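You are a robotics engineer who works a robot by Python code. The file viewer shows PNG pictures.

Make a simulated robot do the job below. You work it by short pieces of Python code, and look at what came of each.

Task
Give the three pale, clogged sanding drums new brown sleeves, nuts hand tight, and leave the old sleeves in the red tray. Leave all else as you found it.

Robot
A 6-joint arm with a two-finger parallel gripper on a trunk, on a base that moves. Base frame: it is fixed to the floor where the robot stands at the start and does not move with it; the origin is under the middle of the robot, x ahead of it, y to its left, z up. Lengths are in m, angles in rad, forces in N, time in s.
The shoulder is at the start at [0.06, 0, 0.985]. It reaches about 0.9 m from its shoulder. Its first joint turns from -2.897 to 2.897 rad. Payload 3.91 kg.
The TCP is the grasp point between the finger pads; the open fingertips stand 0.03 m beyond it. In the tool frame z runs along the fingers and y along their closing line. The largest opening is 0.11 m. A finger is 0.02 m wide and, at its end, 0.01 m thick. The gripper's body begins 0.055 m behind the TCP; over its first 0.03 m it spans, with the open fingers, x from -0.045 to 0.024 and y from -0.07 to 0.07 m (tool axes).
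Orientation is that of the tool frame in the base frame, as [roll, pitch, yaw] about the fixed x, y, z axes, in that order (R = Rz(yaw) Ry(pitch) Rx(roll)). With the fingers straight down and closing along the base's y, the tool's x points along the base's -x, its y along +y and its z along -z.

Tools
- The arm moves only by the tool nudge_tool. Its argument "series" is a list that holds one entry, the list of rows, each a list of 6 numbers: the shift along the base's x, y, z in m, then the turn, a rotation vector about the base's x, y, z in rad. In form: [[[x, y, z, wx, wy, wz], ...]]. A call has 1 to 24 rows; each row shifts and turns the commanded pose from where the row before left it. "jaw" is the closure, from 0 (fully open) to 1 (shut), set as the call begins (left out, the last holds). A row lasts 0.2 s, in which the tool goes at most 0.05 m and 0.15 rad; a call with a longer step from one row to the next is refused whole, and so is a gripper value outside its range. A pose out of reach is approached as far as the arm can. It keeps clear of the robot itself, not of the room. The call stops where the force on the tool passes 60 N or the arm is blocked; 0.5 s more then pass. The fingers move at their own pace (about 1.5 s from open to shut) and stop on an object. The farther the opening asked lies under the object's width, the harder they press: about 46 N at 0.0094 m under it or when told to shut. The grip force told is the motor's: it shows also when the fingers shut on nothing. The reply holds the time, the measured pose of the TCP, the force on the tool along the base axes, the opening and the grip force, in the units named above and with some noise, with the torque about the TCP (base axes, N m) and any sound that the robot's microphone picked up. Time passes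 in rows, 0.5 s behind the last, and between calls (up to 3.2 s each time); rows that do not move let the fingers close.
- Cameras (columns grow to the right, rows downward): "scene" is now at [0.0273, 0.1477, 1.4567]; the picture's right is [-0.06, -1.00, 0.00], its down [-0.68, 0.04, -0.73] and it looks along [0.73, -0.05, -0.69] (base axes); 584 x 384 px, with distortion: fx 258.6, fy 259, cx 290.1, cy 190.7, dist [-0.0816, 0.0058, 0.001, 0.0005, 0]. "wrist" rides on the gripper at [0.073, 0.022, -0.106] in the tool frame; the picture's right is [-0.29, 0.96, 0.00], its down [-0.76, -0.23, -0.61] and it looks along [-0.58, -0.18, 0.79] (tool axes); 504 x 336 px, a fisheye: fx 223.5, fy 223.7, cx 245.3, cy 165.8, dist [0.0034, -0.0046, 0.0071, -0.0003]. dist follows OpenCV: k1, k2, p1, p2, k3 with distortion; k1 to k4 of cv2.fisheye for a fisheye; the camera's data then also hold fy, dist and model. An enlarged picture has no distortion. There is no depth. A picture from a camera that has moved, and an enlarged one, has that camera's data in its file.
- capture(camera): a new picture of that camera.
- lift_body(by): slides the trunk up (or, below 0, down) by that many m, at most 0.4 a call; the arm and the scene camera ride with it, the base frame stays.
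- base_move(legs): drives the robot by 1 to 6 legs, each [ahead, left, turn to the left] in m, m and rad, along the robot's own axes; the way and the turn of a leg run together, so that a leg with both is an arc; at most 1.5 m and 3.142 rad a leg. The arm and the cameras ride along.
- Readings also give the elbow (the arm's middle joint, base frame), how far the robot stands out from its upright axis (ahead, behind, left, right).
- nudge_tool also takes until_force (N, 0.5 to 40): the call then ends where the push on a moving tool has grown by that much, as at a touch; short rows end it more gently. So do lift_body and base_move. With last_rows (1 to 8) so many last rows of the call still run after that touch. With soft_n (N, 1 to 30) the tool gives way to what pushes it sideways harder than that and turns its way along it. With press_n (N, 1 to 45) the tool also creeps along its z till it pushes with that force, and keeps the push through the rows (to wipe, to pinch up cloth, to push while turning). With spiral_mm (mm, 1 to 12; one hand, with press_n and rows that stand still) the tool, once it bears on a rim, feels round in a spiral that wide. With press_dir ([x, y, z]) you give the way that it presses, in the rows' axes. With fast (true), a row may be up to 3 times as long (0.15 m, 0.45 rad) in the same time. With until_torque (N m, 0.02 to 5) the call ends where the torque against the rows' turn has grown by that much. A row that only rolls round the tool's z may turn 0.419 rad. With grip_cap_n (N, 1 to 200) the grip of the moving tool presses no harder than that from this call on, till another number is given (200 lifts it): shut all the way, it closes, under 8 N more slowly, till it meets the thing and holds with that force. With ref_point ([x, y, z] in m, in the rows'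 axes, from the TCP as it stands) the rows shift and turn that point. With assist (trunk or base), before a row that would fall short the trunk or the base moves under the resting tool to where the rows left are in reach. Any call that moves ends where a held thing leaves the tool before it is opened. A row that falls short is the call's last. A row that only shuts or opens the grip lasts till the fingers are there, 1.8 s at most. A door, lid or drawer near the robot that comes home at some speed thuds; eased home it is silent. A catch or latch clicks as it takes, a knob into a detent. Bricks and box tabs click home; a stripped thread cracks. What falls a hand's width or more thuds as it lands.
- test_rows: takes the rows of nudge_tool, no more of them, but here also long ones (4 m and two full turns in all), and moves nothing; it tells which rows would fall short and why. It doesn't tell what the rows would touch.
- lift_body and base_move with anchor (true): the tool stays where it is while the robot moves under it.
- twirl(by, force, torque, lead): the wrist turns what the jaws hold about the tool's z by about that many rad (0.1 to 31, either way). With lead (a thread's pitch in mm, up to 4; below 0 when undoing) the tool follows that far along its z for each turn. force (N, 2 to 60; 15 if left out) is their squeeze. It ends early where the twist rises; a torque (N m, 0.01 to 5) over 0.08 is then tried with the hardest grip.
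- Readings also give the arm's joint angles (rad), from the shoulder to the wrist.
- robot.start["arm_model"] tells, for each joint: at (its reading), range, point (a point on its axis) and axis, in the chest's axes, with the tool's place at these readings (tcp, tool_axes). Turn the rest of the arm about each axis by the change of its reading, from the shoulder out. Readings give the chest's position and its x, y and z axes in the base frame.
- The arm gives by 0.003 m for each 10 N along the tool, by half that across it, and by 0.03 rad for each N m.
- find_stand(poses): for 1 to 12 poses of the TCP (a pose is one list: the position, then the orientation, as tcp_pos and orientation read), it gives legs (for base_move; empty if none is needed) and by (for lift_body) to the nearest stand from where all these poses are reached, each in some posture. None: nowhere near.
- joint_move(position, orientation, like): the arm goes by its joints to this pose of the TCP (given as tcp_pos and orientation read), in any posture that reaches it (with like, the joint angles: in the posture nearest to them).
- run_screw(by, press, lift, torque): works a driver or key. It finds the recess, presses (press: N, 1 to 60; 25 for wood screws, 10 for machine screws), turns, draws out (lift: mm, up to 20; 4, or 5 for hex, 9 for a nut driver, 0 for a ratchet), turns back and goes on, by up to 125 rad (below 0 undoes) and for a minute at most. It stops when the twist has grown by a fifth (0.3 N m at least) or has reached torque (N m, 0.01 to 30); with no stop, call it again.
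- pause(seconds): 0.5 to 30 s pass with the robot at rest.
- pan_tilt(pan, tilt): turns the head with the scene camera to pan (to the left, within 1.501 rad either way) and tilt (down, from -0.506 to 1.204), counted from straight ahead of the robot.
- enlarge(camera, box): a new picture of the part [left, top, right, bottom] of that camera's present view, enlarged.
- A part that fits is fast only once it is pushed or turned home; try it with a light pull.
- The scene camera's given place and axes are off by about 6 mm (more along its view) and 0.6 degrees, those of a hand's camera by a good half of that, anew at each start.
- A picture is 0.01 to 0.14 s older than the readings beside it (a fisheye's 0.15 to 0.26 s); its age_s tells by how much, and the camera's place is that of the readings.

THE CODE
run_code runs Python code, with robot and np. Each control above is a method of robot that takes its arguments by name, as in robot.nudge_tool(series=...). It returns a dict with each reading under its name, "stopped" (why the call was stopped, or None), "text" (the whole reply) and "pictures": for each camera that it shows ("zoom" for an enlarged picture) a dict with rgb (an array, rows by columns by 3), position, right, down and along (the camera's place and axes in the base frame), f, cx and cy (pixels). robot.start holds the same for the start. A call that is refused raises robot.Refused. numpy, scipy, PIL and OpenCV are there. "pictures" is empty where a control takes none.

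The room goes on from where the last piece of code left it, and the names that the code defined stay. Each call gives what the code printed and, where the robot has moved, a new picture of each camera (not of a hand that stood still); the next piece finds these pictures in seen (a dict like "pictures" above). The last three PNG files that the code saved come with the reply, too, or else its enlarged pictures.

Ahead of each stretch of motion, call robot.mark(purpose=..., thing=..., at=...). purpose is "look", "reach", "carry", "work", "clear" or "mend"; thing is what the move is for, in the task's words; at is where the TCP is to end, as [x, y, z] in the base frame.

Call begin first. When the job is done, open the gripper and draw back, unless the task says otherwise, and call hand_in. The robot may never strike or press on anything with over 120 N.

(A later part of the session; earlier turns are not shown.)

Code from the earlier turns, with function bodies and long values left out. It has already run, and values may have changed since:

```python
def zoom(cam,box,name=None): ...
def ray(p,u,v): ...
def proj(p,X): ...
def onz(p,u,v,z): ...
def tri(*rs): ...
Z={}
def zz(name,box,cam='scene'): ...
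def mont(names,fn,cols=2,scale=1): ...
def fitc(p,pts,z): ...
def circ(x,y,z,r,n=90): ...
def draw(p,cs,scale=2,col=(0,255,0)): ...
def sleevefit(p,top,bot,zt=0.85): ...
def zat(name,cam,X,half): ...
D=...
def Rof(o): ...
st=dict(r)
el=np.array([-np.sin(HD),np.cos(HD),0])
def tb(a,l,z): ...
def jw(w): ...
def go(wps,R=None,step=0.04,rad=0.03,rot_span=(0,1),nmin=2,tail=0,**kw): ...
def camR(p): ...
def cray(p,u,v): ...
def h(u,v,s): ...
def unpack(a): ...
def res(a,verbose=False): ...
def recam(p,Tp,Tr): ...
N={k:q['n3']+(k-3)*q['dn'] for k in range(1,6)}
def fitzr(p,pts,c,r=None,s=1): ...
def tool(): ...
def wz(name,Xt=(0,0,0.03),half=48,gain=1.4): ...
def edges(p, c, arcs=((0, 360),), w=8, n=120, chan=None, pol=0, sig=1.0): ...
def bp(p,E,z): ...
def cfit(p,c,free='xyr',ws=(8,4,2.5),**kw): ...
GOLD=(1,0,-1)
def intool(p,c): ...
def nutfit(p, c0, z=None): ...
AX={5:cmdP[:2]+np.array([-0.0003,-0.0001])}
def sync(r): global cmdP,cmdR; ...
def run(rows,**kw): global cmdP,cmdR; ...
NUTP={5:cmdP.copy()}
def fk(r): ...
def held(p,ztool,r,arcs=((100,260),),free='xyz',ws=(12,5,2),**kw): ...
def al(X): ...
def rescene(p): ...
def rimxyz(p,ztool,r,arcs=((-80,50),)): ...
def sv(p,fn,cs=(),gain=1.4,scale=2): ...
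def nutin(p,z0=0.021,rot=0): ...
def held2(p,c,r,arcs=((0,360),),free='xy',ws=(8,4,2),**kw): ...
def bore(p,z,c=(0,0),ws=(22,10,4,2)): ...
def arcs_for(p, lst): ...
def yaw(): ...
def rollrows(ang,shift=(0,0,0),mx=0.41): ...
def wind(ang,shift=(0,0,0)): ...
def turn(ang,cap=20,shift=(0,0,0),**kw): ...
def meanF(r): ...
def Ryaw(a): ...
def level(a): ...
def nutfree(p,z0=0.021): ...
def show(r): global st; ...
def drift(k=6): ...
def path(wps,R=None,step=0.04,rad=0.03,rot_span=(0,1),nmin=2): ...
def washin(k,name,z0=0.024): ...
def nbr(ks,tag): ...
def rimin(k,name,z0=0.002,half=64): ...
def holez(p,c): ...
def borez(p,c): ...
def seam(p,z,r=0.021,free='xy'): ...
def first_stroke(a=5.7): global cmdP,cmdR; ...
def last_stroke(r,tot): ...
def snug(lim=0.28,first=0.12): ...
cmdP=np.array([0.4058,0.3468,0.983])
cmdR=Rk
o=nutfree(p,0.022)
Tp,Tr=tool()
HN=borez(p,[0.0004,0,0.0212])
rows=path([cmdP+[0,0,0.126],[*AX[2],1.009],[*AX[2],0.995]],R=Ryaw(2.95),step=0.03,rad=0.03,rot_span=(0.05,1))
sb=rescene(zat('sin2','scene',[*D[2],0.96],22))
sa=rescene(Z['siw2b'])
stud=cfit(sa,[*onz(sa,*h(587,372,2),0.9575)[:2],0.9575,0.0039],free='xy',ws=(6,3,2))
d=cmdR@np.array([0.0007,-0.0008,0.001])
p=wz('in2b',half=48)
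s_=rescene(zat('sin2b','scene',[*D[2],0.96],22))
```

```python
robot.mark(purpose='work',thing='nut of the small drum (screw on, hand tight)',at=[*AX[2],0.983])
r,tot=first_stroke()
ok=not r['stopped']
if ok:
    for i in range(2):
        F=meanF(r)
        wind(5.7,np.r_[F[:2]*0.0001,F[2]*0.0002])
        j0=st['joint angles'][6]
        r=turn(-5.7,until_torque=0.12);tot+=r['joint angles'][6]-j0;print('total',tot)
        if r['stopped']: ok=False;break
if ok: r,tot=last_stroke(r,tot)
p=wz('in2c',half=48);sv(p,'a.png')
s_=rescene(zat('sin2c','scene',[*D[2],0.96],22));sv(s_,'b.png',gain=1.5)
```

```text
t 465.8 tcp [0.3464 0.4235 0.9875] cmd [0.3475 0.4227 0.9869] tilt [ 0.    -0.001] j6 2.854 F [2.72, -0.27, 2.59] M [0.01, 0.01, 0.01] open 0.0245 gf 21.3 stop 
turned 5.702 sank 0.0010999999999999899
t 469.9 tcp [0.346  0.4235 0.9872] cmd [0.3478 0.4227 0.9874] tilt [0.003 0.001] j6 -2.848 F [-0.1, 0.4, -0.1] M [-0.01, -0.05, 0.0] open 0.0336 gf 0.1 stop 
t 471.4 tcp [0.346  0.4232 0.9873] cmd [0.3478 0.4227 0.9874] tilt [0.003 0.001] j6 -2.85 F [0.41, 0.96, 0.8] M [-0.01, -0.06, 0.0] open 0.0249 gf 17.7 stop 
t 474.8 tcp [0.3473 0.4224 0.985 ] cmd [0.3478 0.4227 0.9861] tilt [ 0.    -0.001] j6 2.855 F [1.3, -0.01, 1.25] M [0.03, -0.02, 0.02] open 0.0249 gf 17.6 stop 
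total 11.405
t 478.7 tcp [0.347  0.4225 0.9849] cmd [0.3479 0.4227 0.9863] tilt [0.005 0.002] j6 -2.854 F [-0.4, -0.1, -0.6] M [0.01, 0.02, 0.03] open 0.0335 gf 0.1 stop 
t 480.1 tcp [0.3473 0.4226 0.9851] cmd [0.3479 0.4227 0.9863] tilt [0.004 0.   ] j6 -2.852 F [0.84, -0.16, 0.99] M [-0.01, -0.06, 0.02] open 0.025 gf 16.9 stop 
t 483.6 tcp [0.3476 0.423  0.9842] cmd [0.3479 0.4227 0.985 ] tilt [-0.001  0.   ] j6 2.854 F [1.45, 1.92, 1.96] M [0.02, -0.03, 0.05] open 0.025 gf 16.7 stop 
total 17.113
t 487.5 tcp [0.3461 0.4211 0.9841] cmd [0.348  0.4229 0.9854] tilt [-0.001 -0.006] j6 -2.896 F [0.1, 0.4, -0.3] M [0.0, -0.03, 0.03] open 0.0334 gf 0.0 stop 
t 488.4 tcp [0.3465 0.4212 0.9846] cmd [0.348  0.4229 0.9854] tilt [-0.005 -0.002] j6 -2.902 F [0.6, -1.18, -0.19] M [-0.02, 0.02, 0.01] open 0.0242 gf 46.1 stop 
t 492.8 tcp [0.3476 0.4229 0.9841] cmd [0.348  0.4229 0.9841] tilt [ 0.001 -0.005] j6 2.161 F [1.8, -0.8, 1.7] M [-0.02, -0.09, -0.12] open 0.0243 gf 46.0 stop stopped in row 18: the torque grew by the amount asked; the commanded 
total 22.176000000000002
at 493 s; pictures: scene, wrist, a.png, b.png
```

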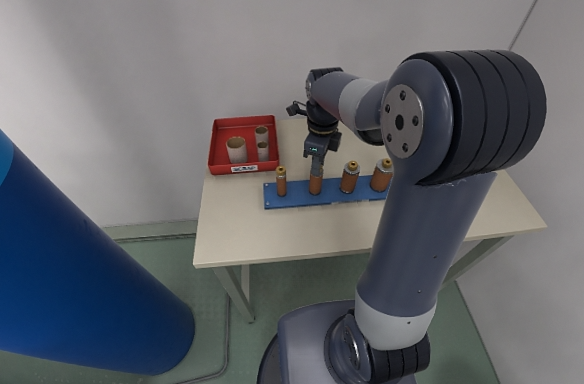

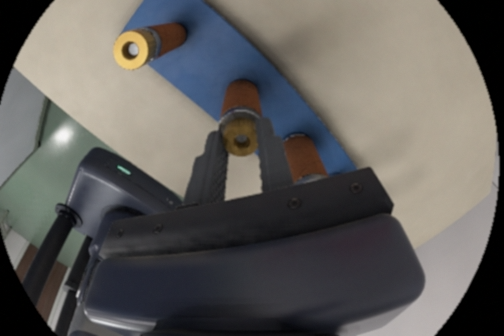

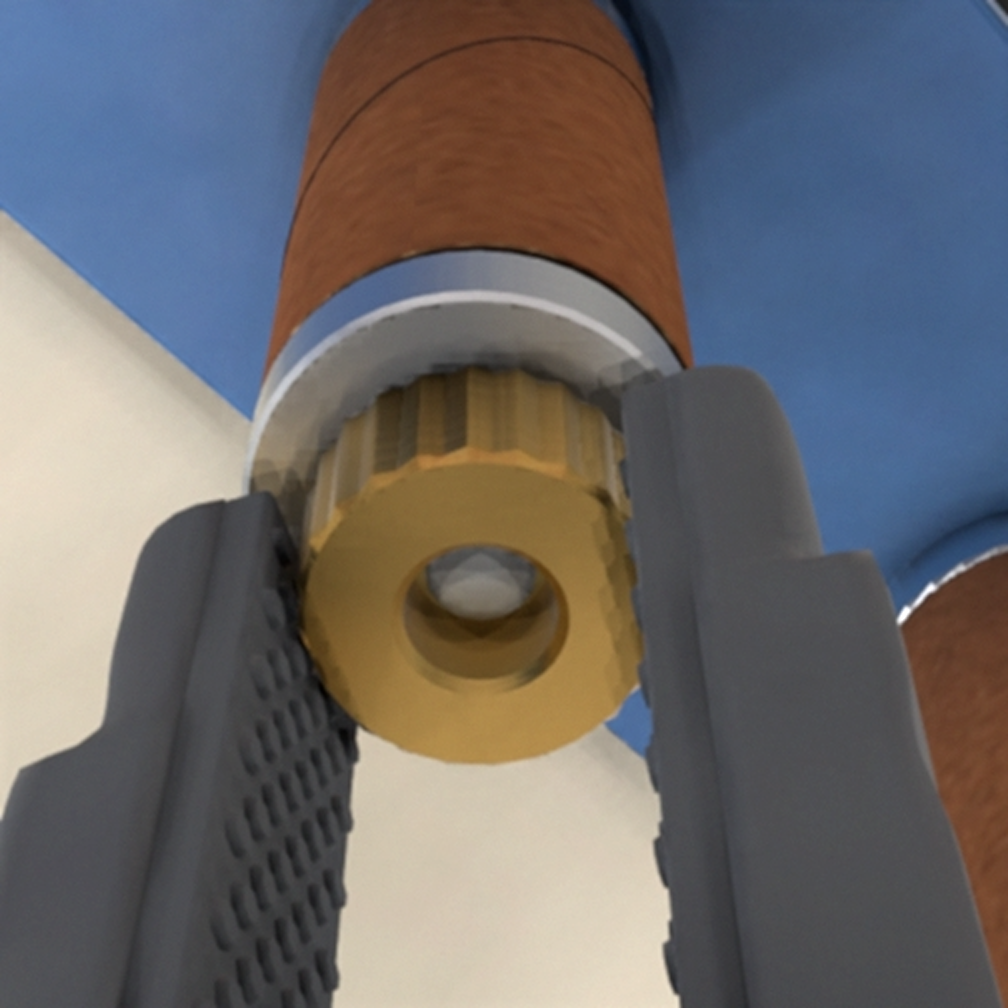

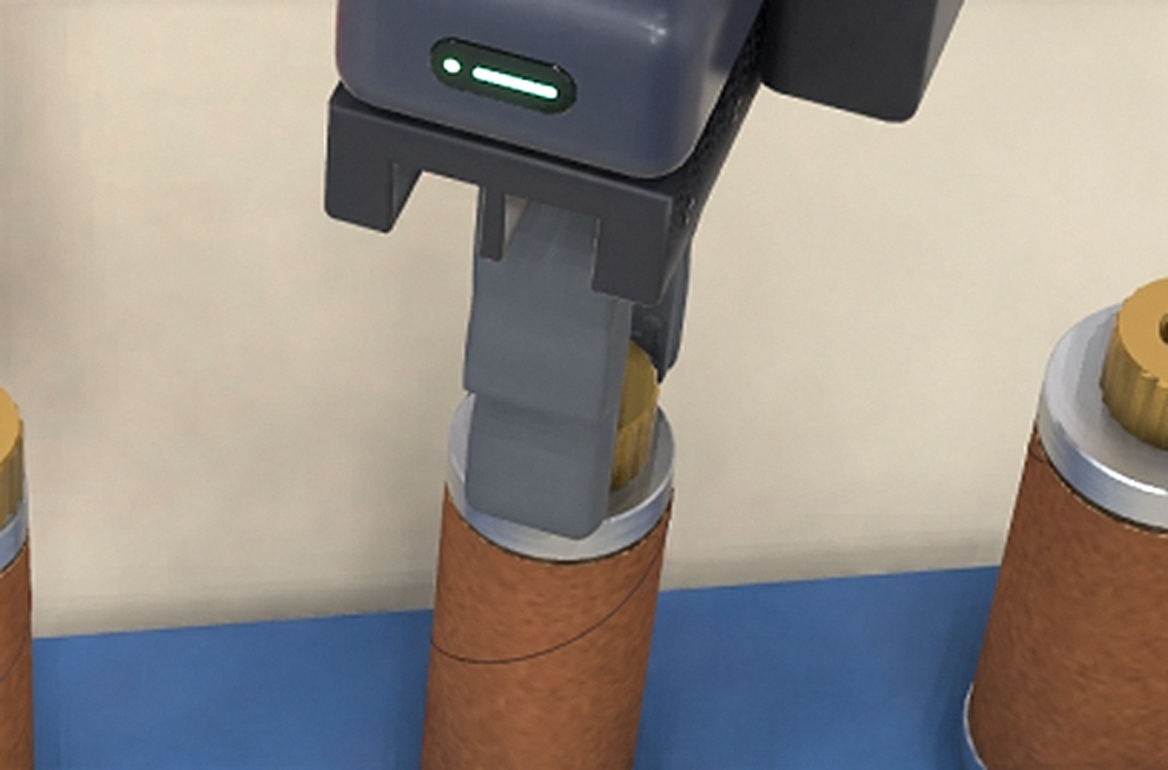

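```python
cmdP=np.array([0.3476,0.4229,0.9841])
pa=wz('u0',half=30)
for a in (0.07,0.05):
    r=run([[0,0,0,0,0,-a/2]]*2+[[0]*6],until_torque=0.75)
    if r['moment'][2]>0.42: break
pb=wz('u1',half=30)
for n in('u0','u1'): Z[n+'o']=dict(rgb=np.clip(Z[n]['rgb']*1.6,0,255).astype(np.uint8))
mont(['u0o','u1o'],'a.png',2,1.5)
```

```text
t 493.5 tcp [0.3475 0.423  0.984 ] cmd [0.3476 0.4229 0.9841] tilt [ 0.002 -0.006] j6 2.217 F [2.6, -1.4, 1.2] M [-0.02, 0.05, 0.3] open 0.0243 gf 46.4 stop 
t 494.2 tcp [0.3475 0.423  0.984 ] cmd [0.3476 0.4229 0.9841] tilt [ 0.004 -0.006] j6 2.26 F [0.9, 1.8, 0.7] M [0.01, 0.01, 0.45] open 0.0241 gf 46.3 stop
at 494 s; pictures: scene, wrist, a.png
```

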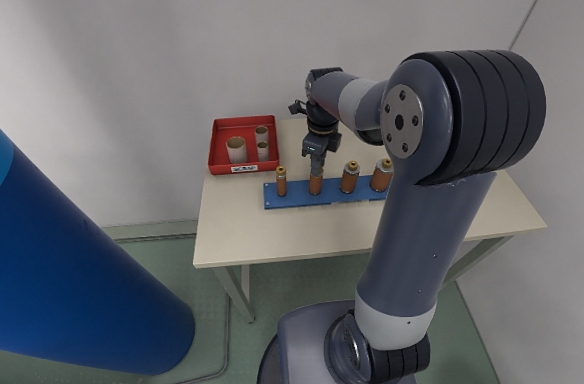

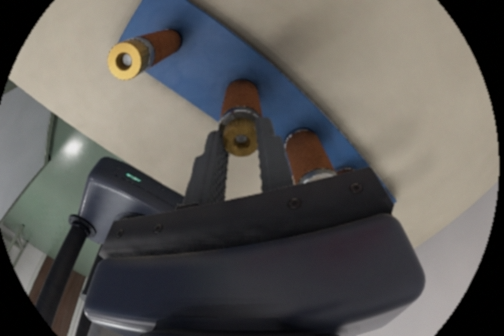

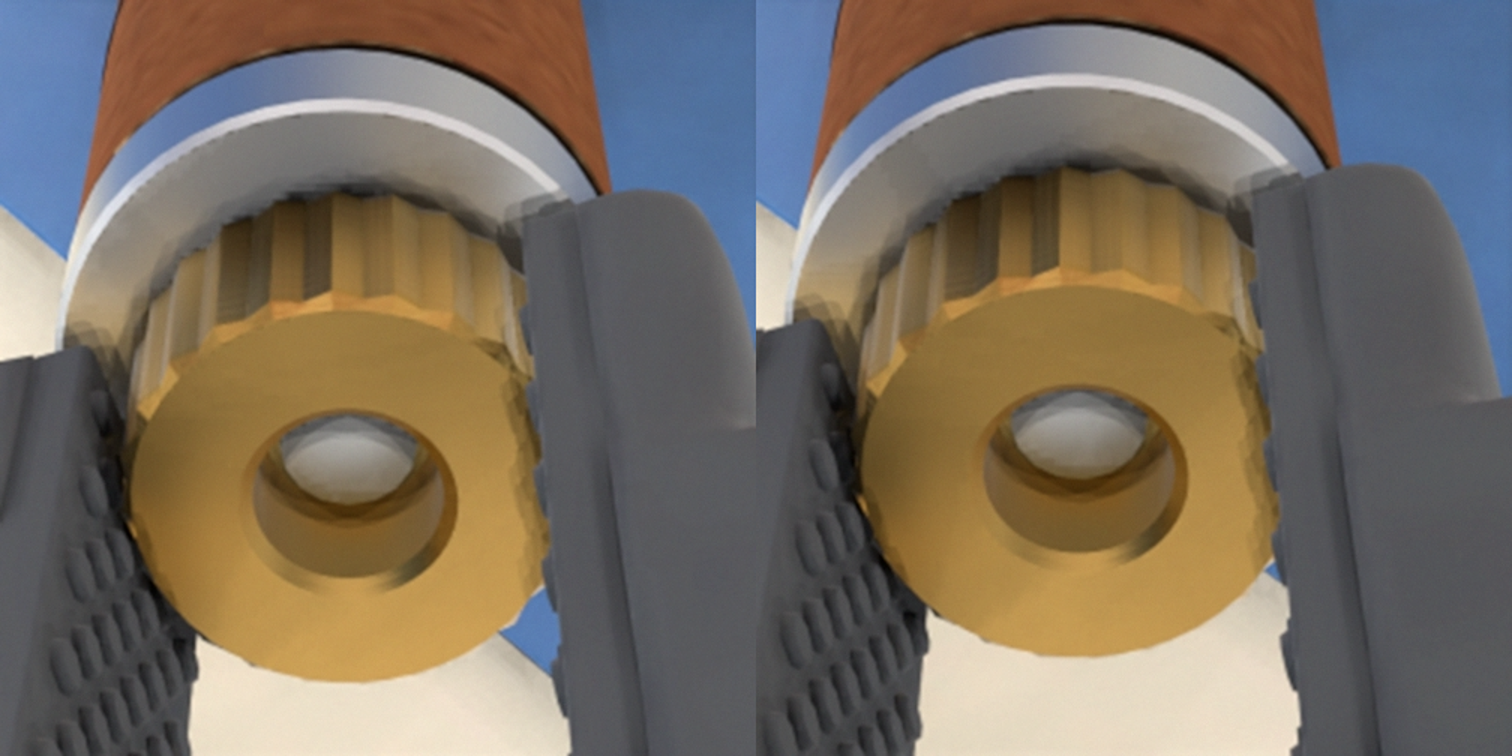

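```python
END=tb(0.44,0.04,1.10)
robot.mark(purpose='clear',thing='the finished sanding drums',at=list(END))
r=run([[0]*6]*2+path([cmdP+[0,0,0.07],END],step=0.03,rad=0.035),jaw=0.0)
zz('F1',[255,150,385,235]);zz('F2',[200,108,290,180])
p=robot.capture(camera='wrist')['pictures']['wrist']
for k in (3,4,5): zat('F%d'%k,'wrist',[*N[k][:2],0.92],34)
mont(['F1'],'a.png',1,2);mont(['F2'],'b.png',1,1.6);mont(['F3','F4','F5'],'c.png',3,1)
```

```text
t 498.0 tcp [0.3235 0.3011 1.1002] cmd [0.324  0.3004 1.1   ] tilt [ 0.003 -0.002] j6 2.049 F [-0.3, -0.6, -0.6] M [-0.02, 0.02, 0.01] open 0.1097 gf 0.0 stop
at 498 s; pictures: scene, wrist, a.png, b.png, c.png
```

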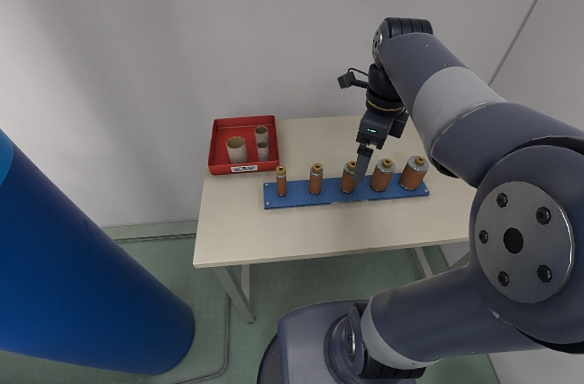

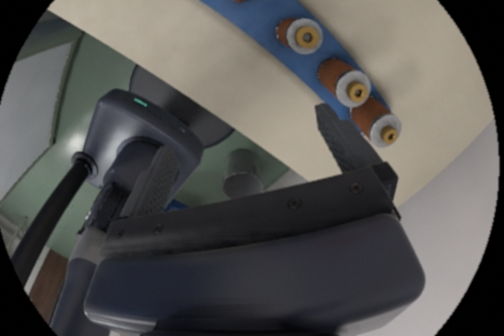

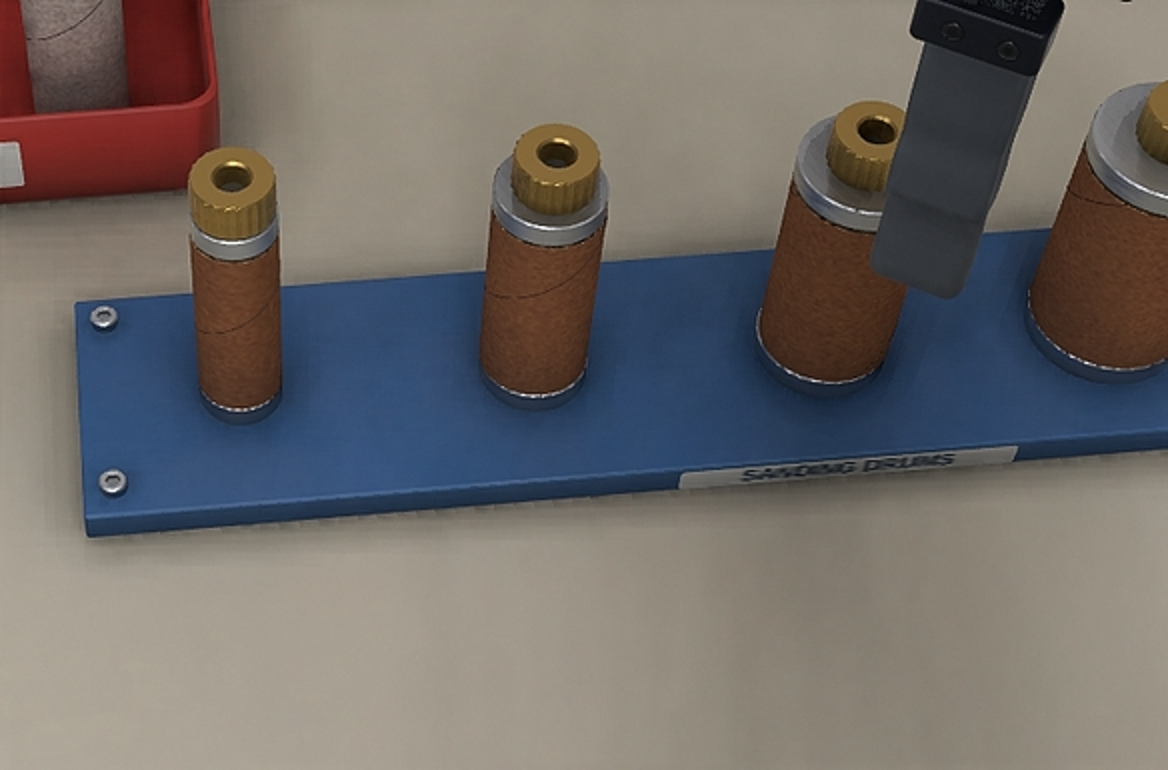

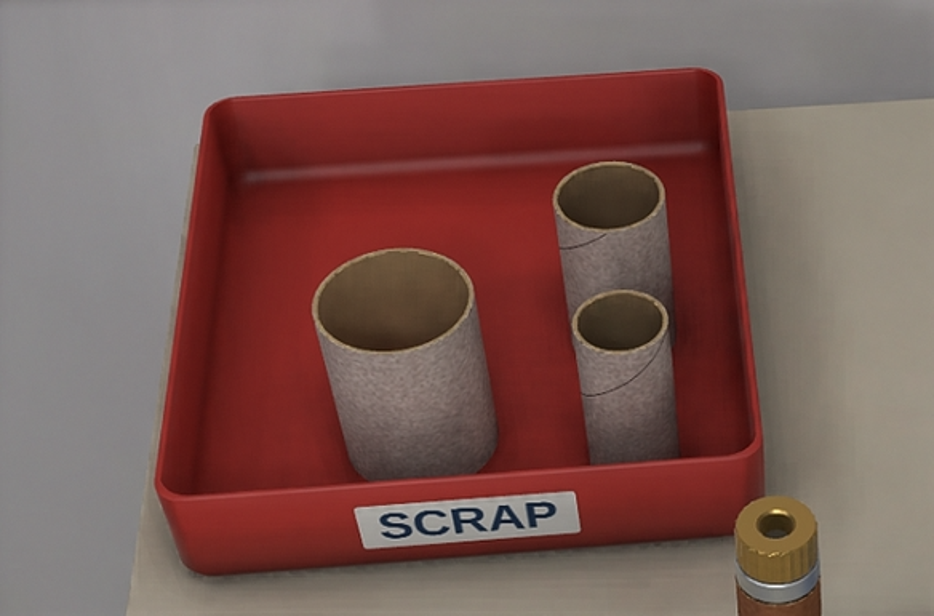

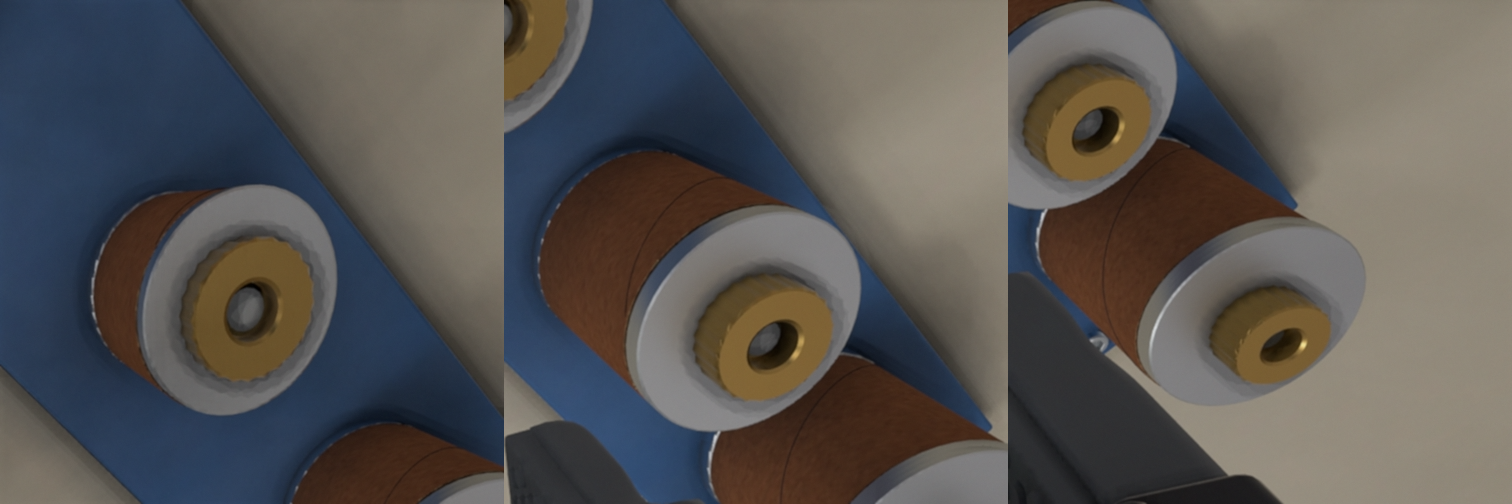

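```python
for k,old,uv in ((5,'s3_5',(335,111)),(2,'s3_2',(302,108))):
    po=rescene(Z[old]);X=onz(po,*uv,0.9635)
    pn=rescene(zat('e%d'%k,'scene',[*D[k],0.92],24))
    a=cfit(po,[*X,0.0122],free='xyr',arcs=((80,280),),chan=GOLD,pol=-1,ws=(4,2))[0]
    b=cfit(pn,a,free='z',arcs=((80,280),),chan=GOLD,pol=-1,ws=(4,2))
    print(k,'nut top before',a[2],'now',b)
mont(['s3_5','e5','s3_2','e2'],'a.png')
```

```text
5 nut top before 0.9635 now (array([0.5229, 0.1952, 0.9635, 0.0127]), 0.126, 67)
2 nut top before 0.9635 now (array([0.3473, 0.4181, 0.9636, 0.0123]), 0.082, 67)
at 498 s; pictures: a.png
```

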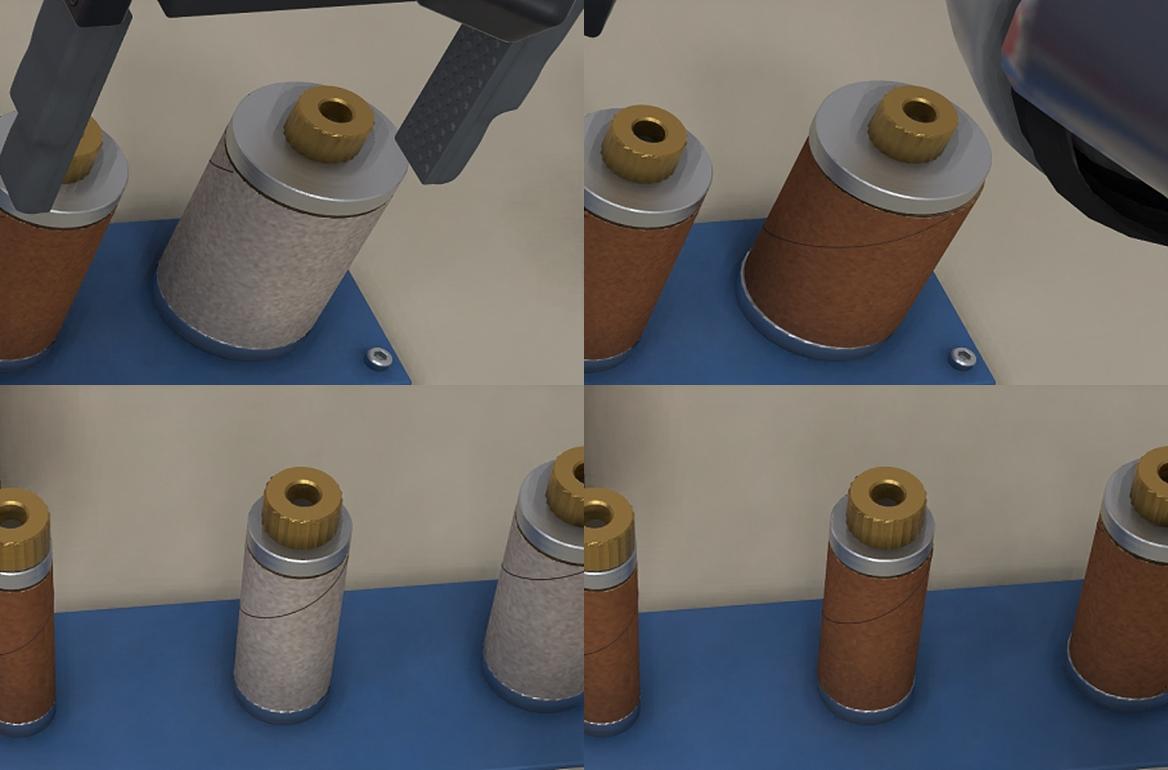

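Request:
hand_in()

```text
Handed in.
```

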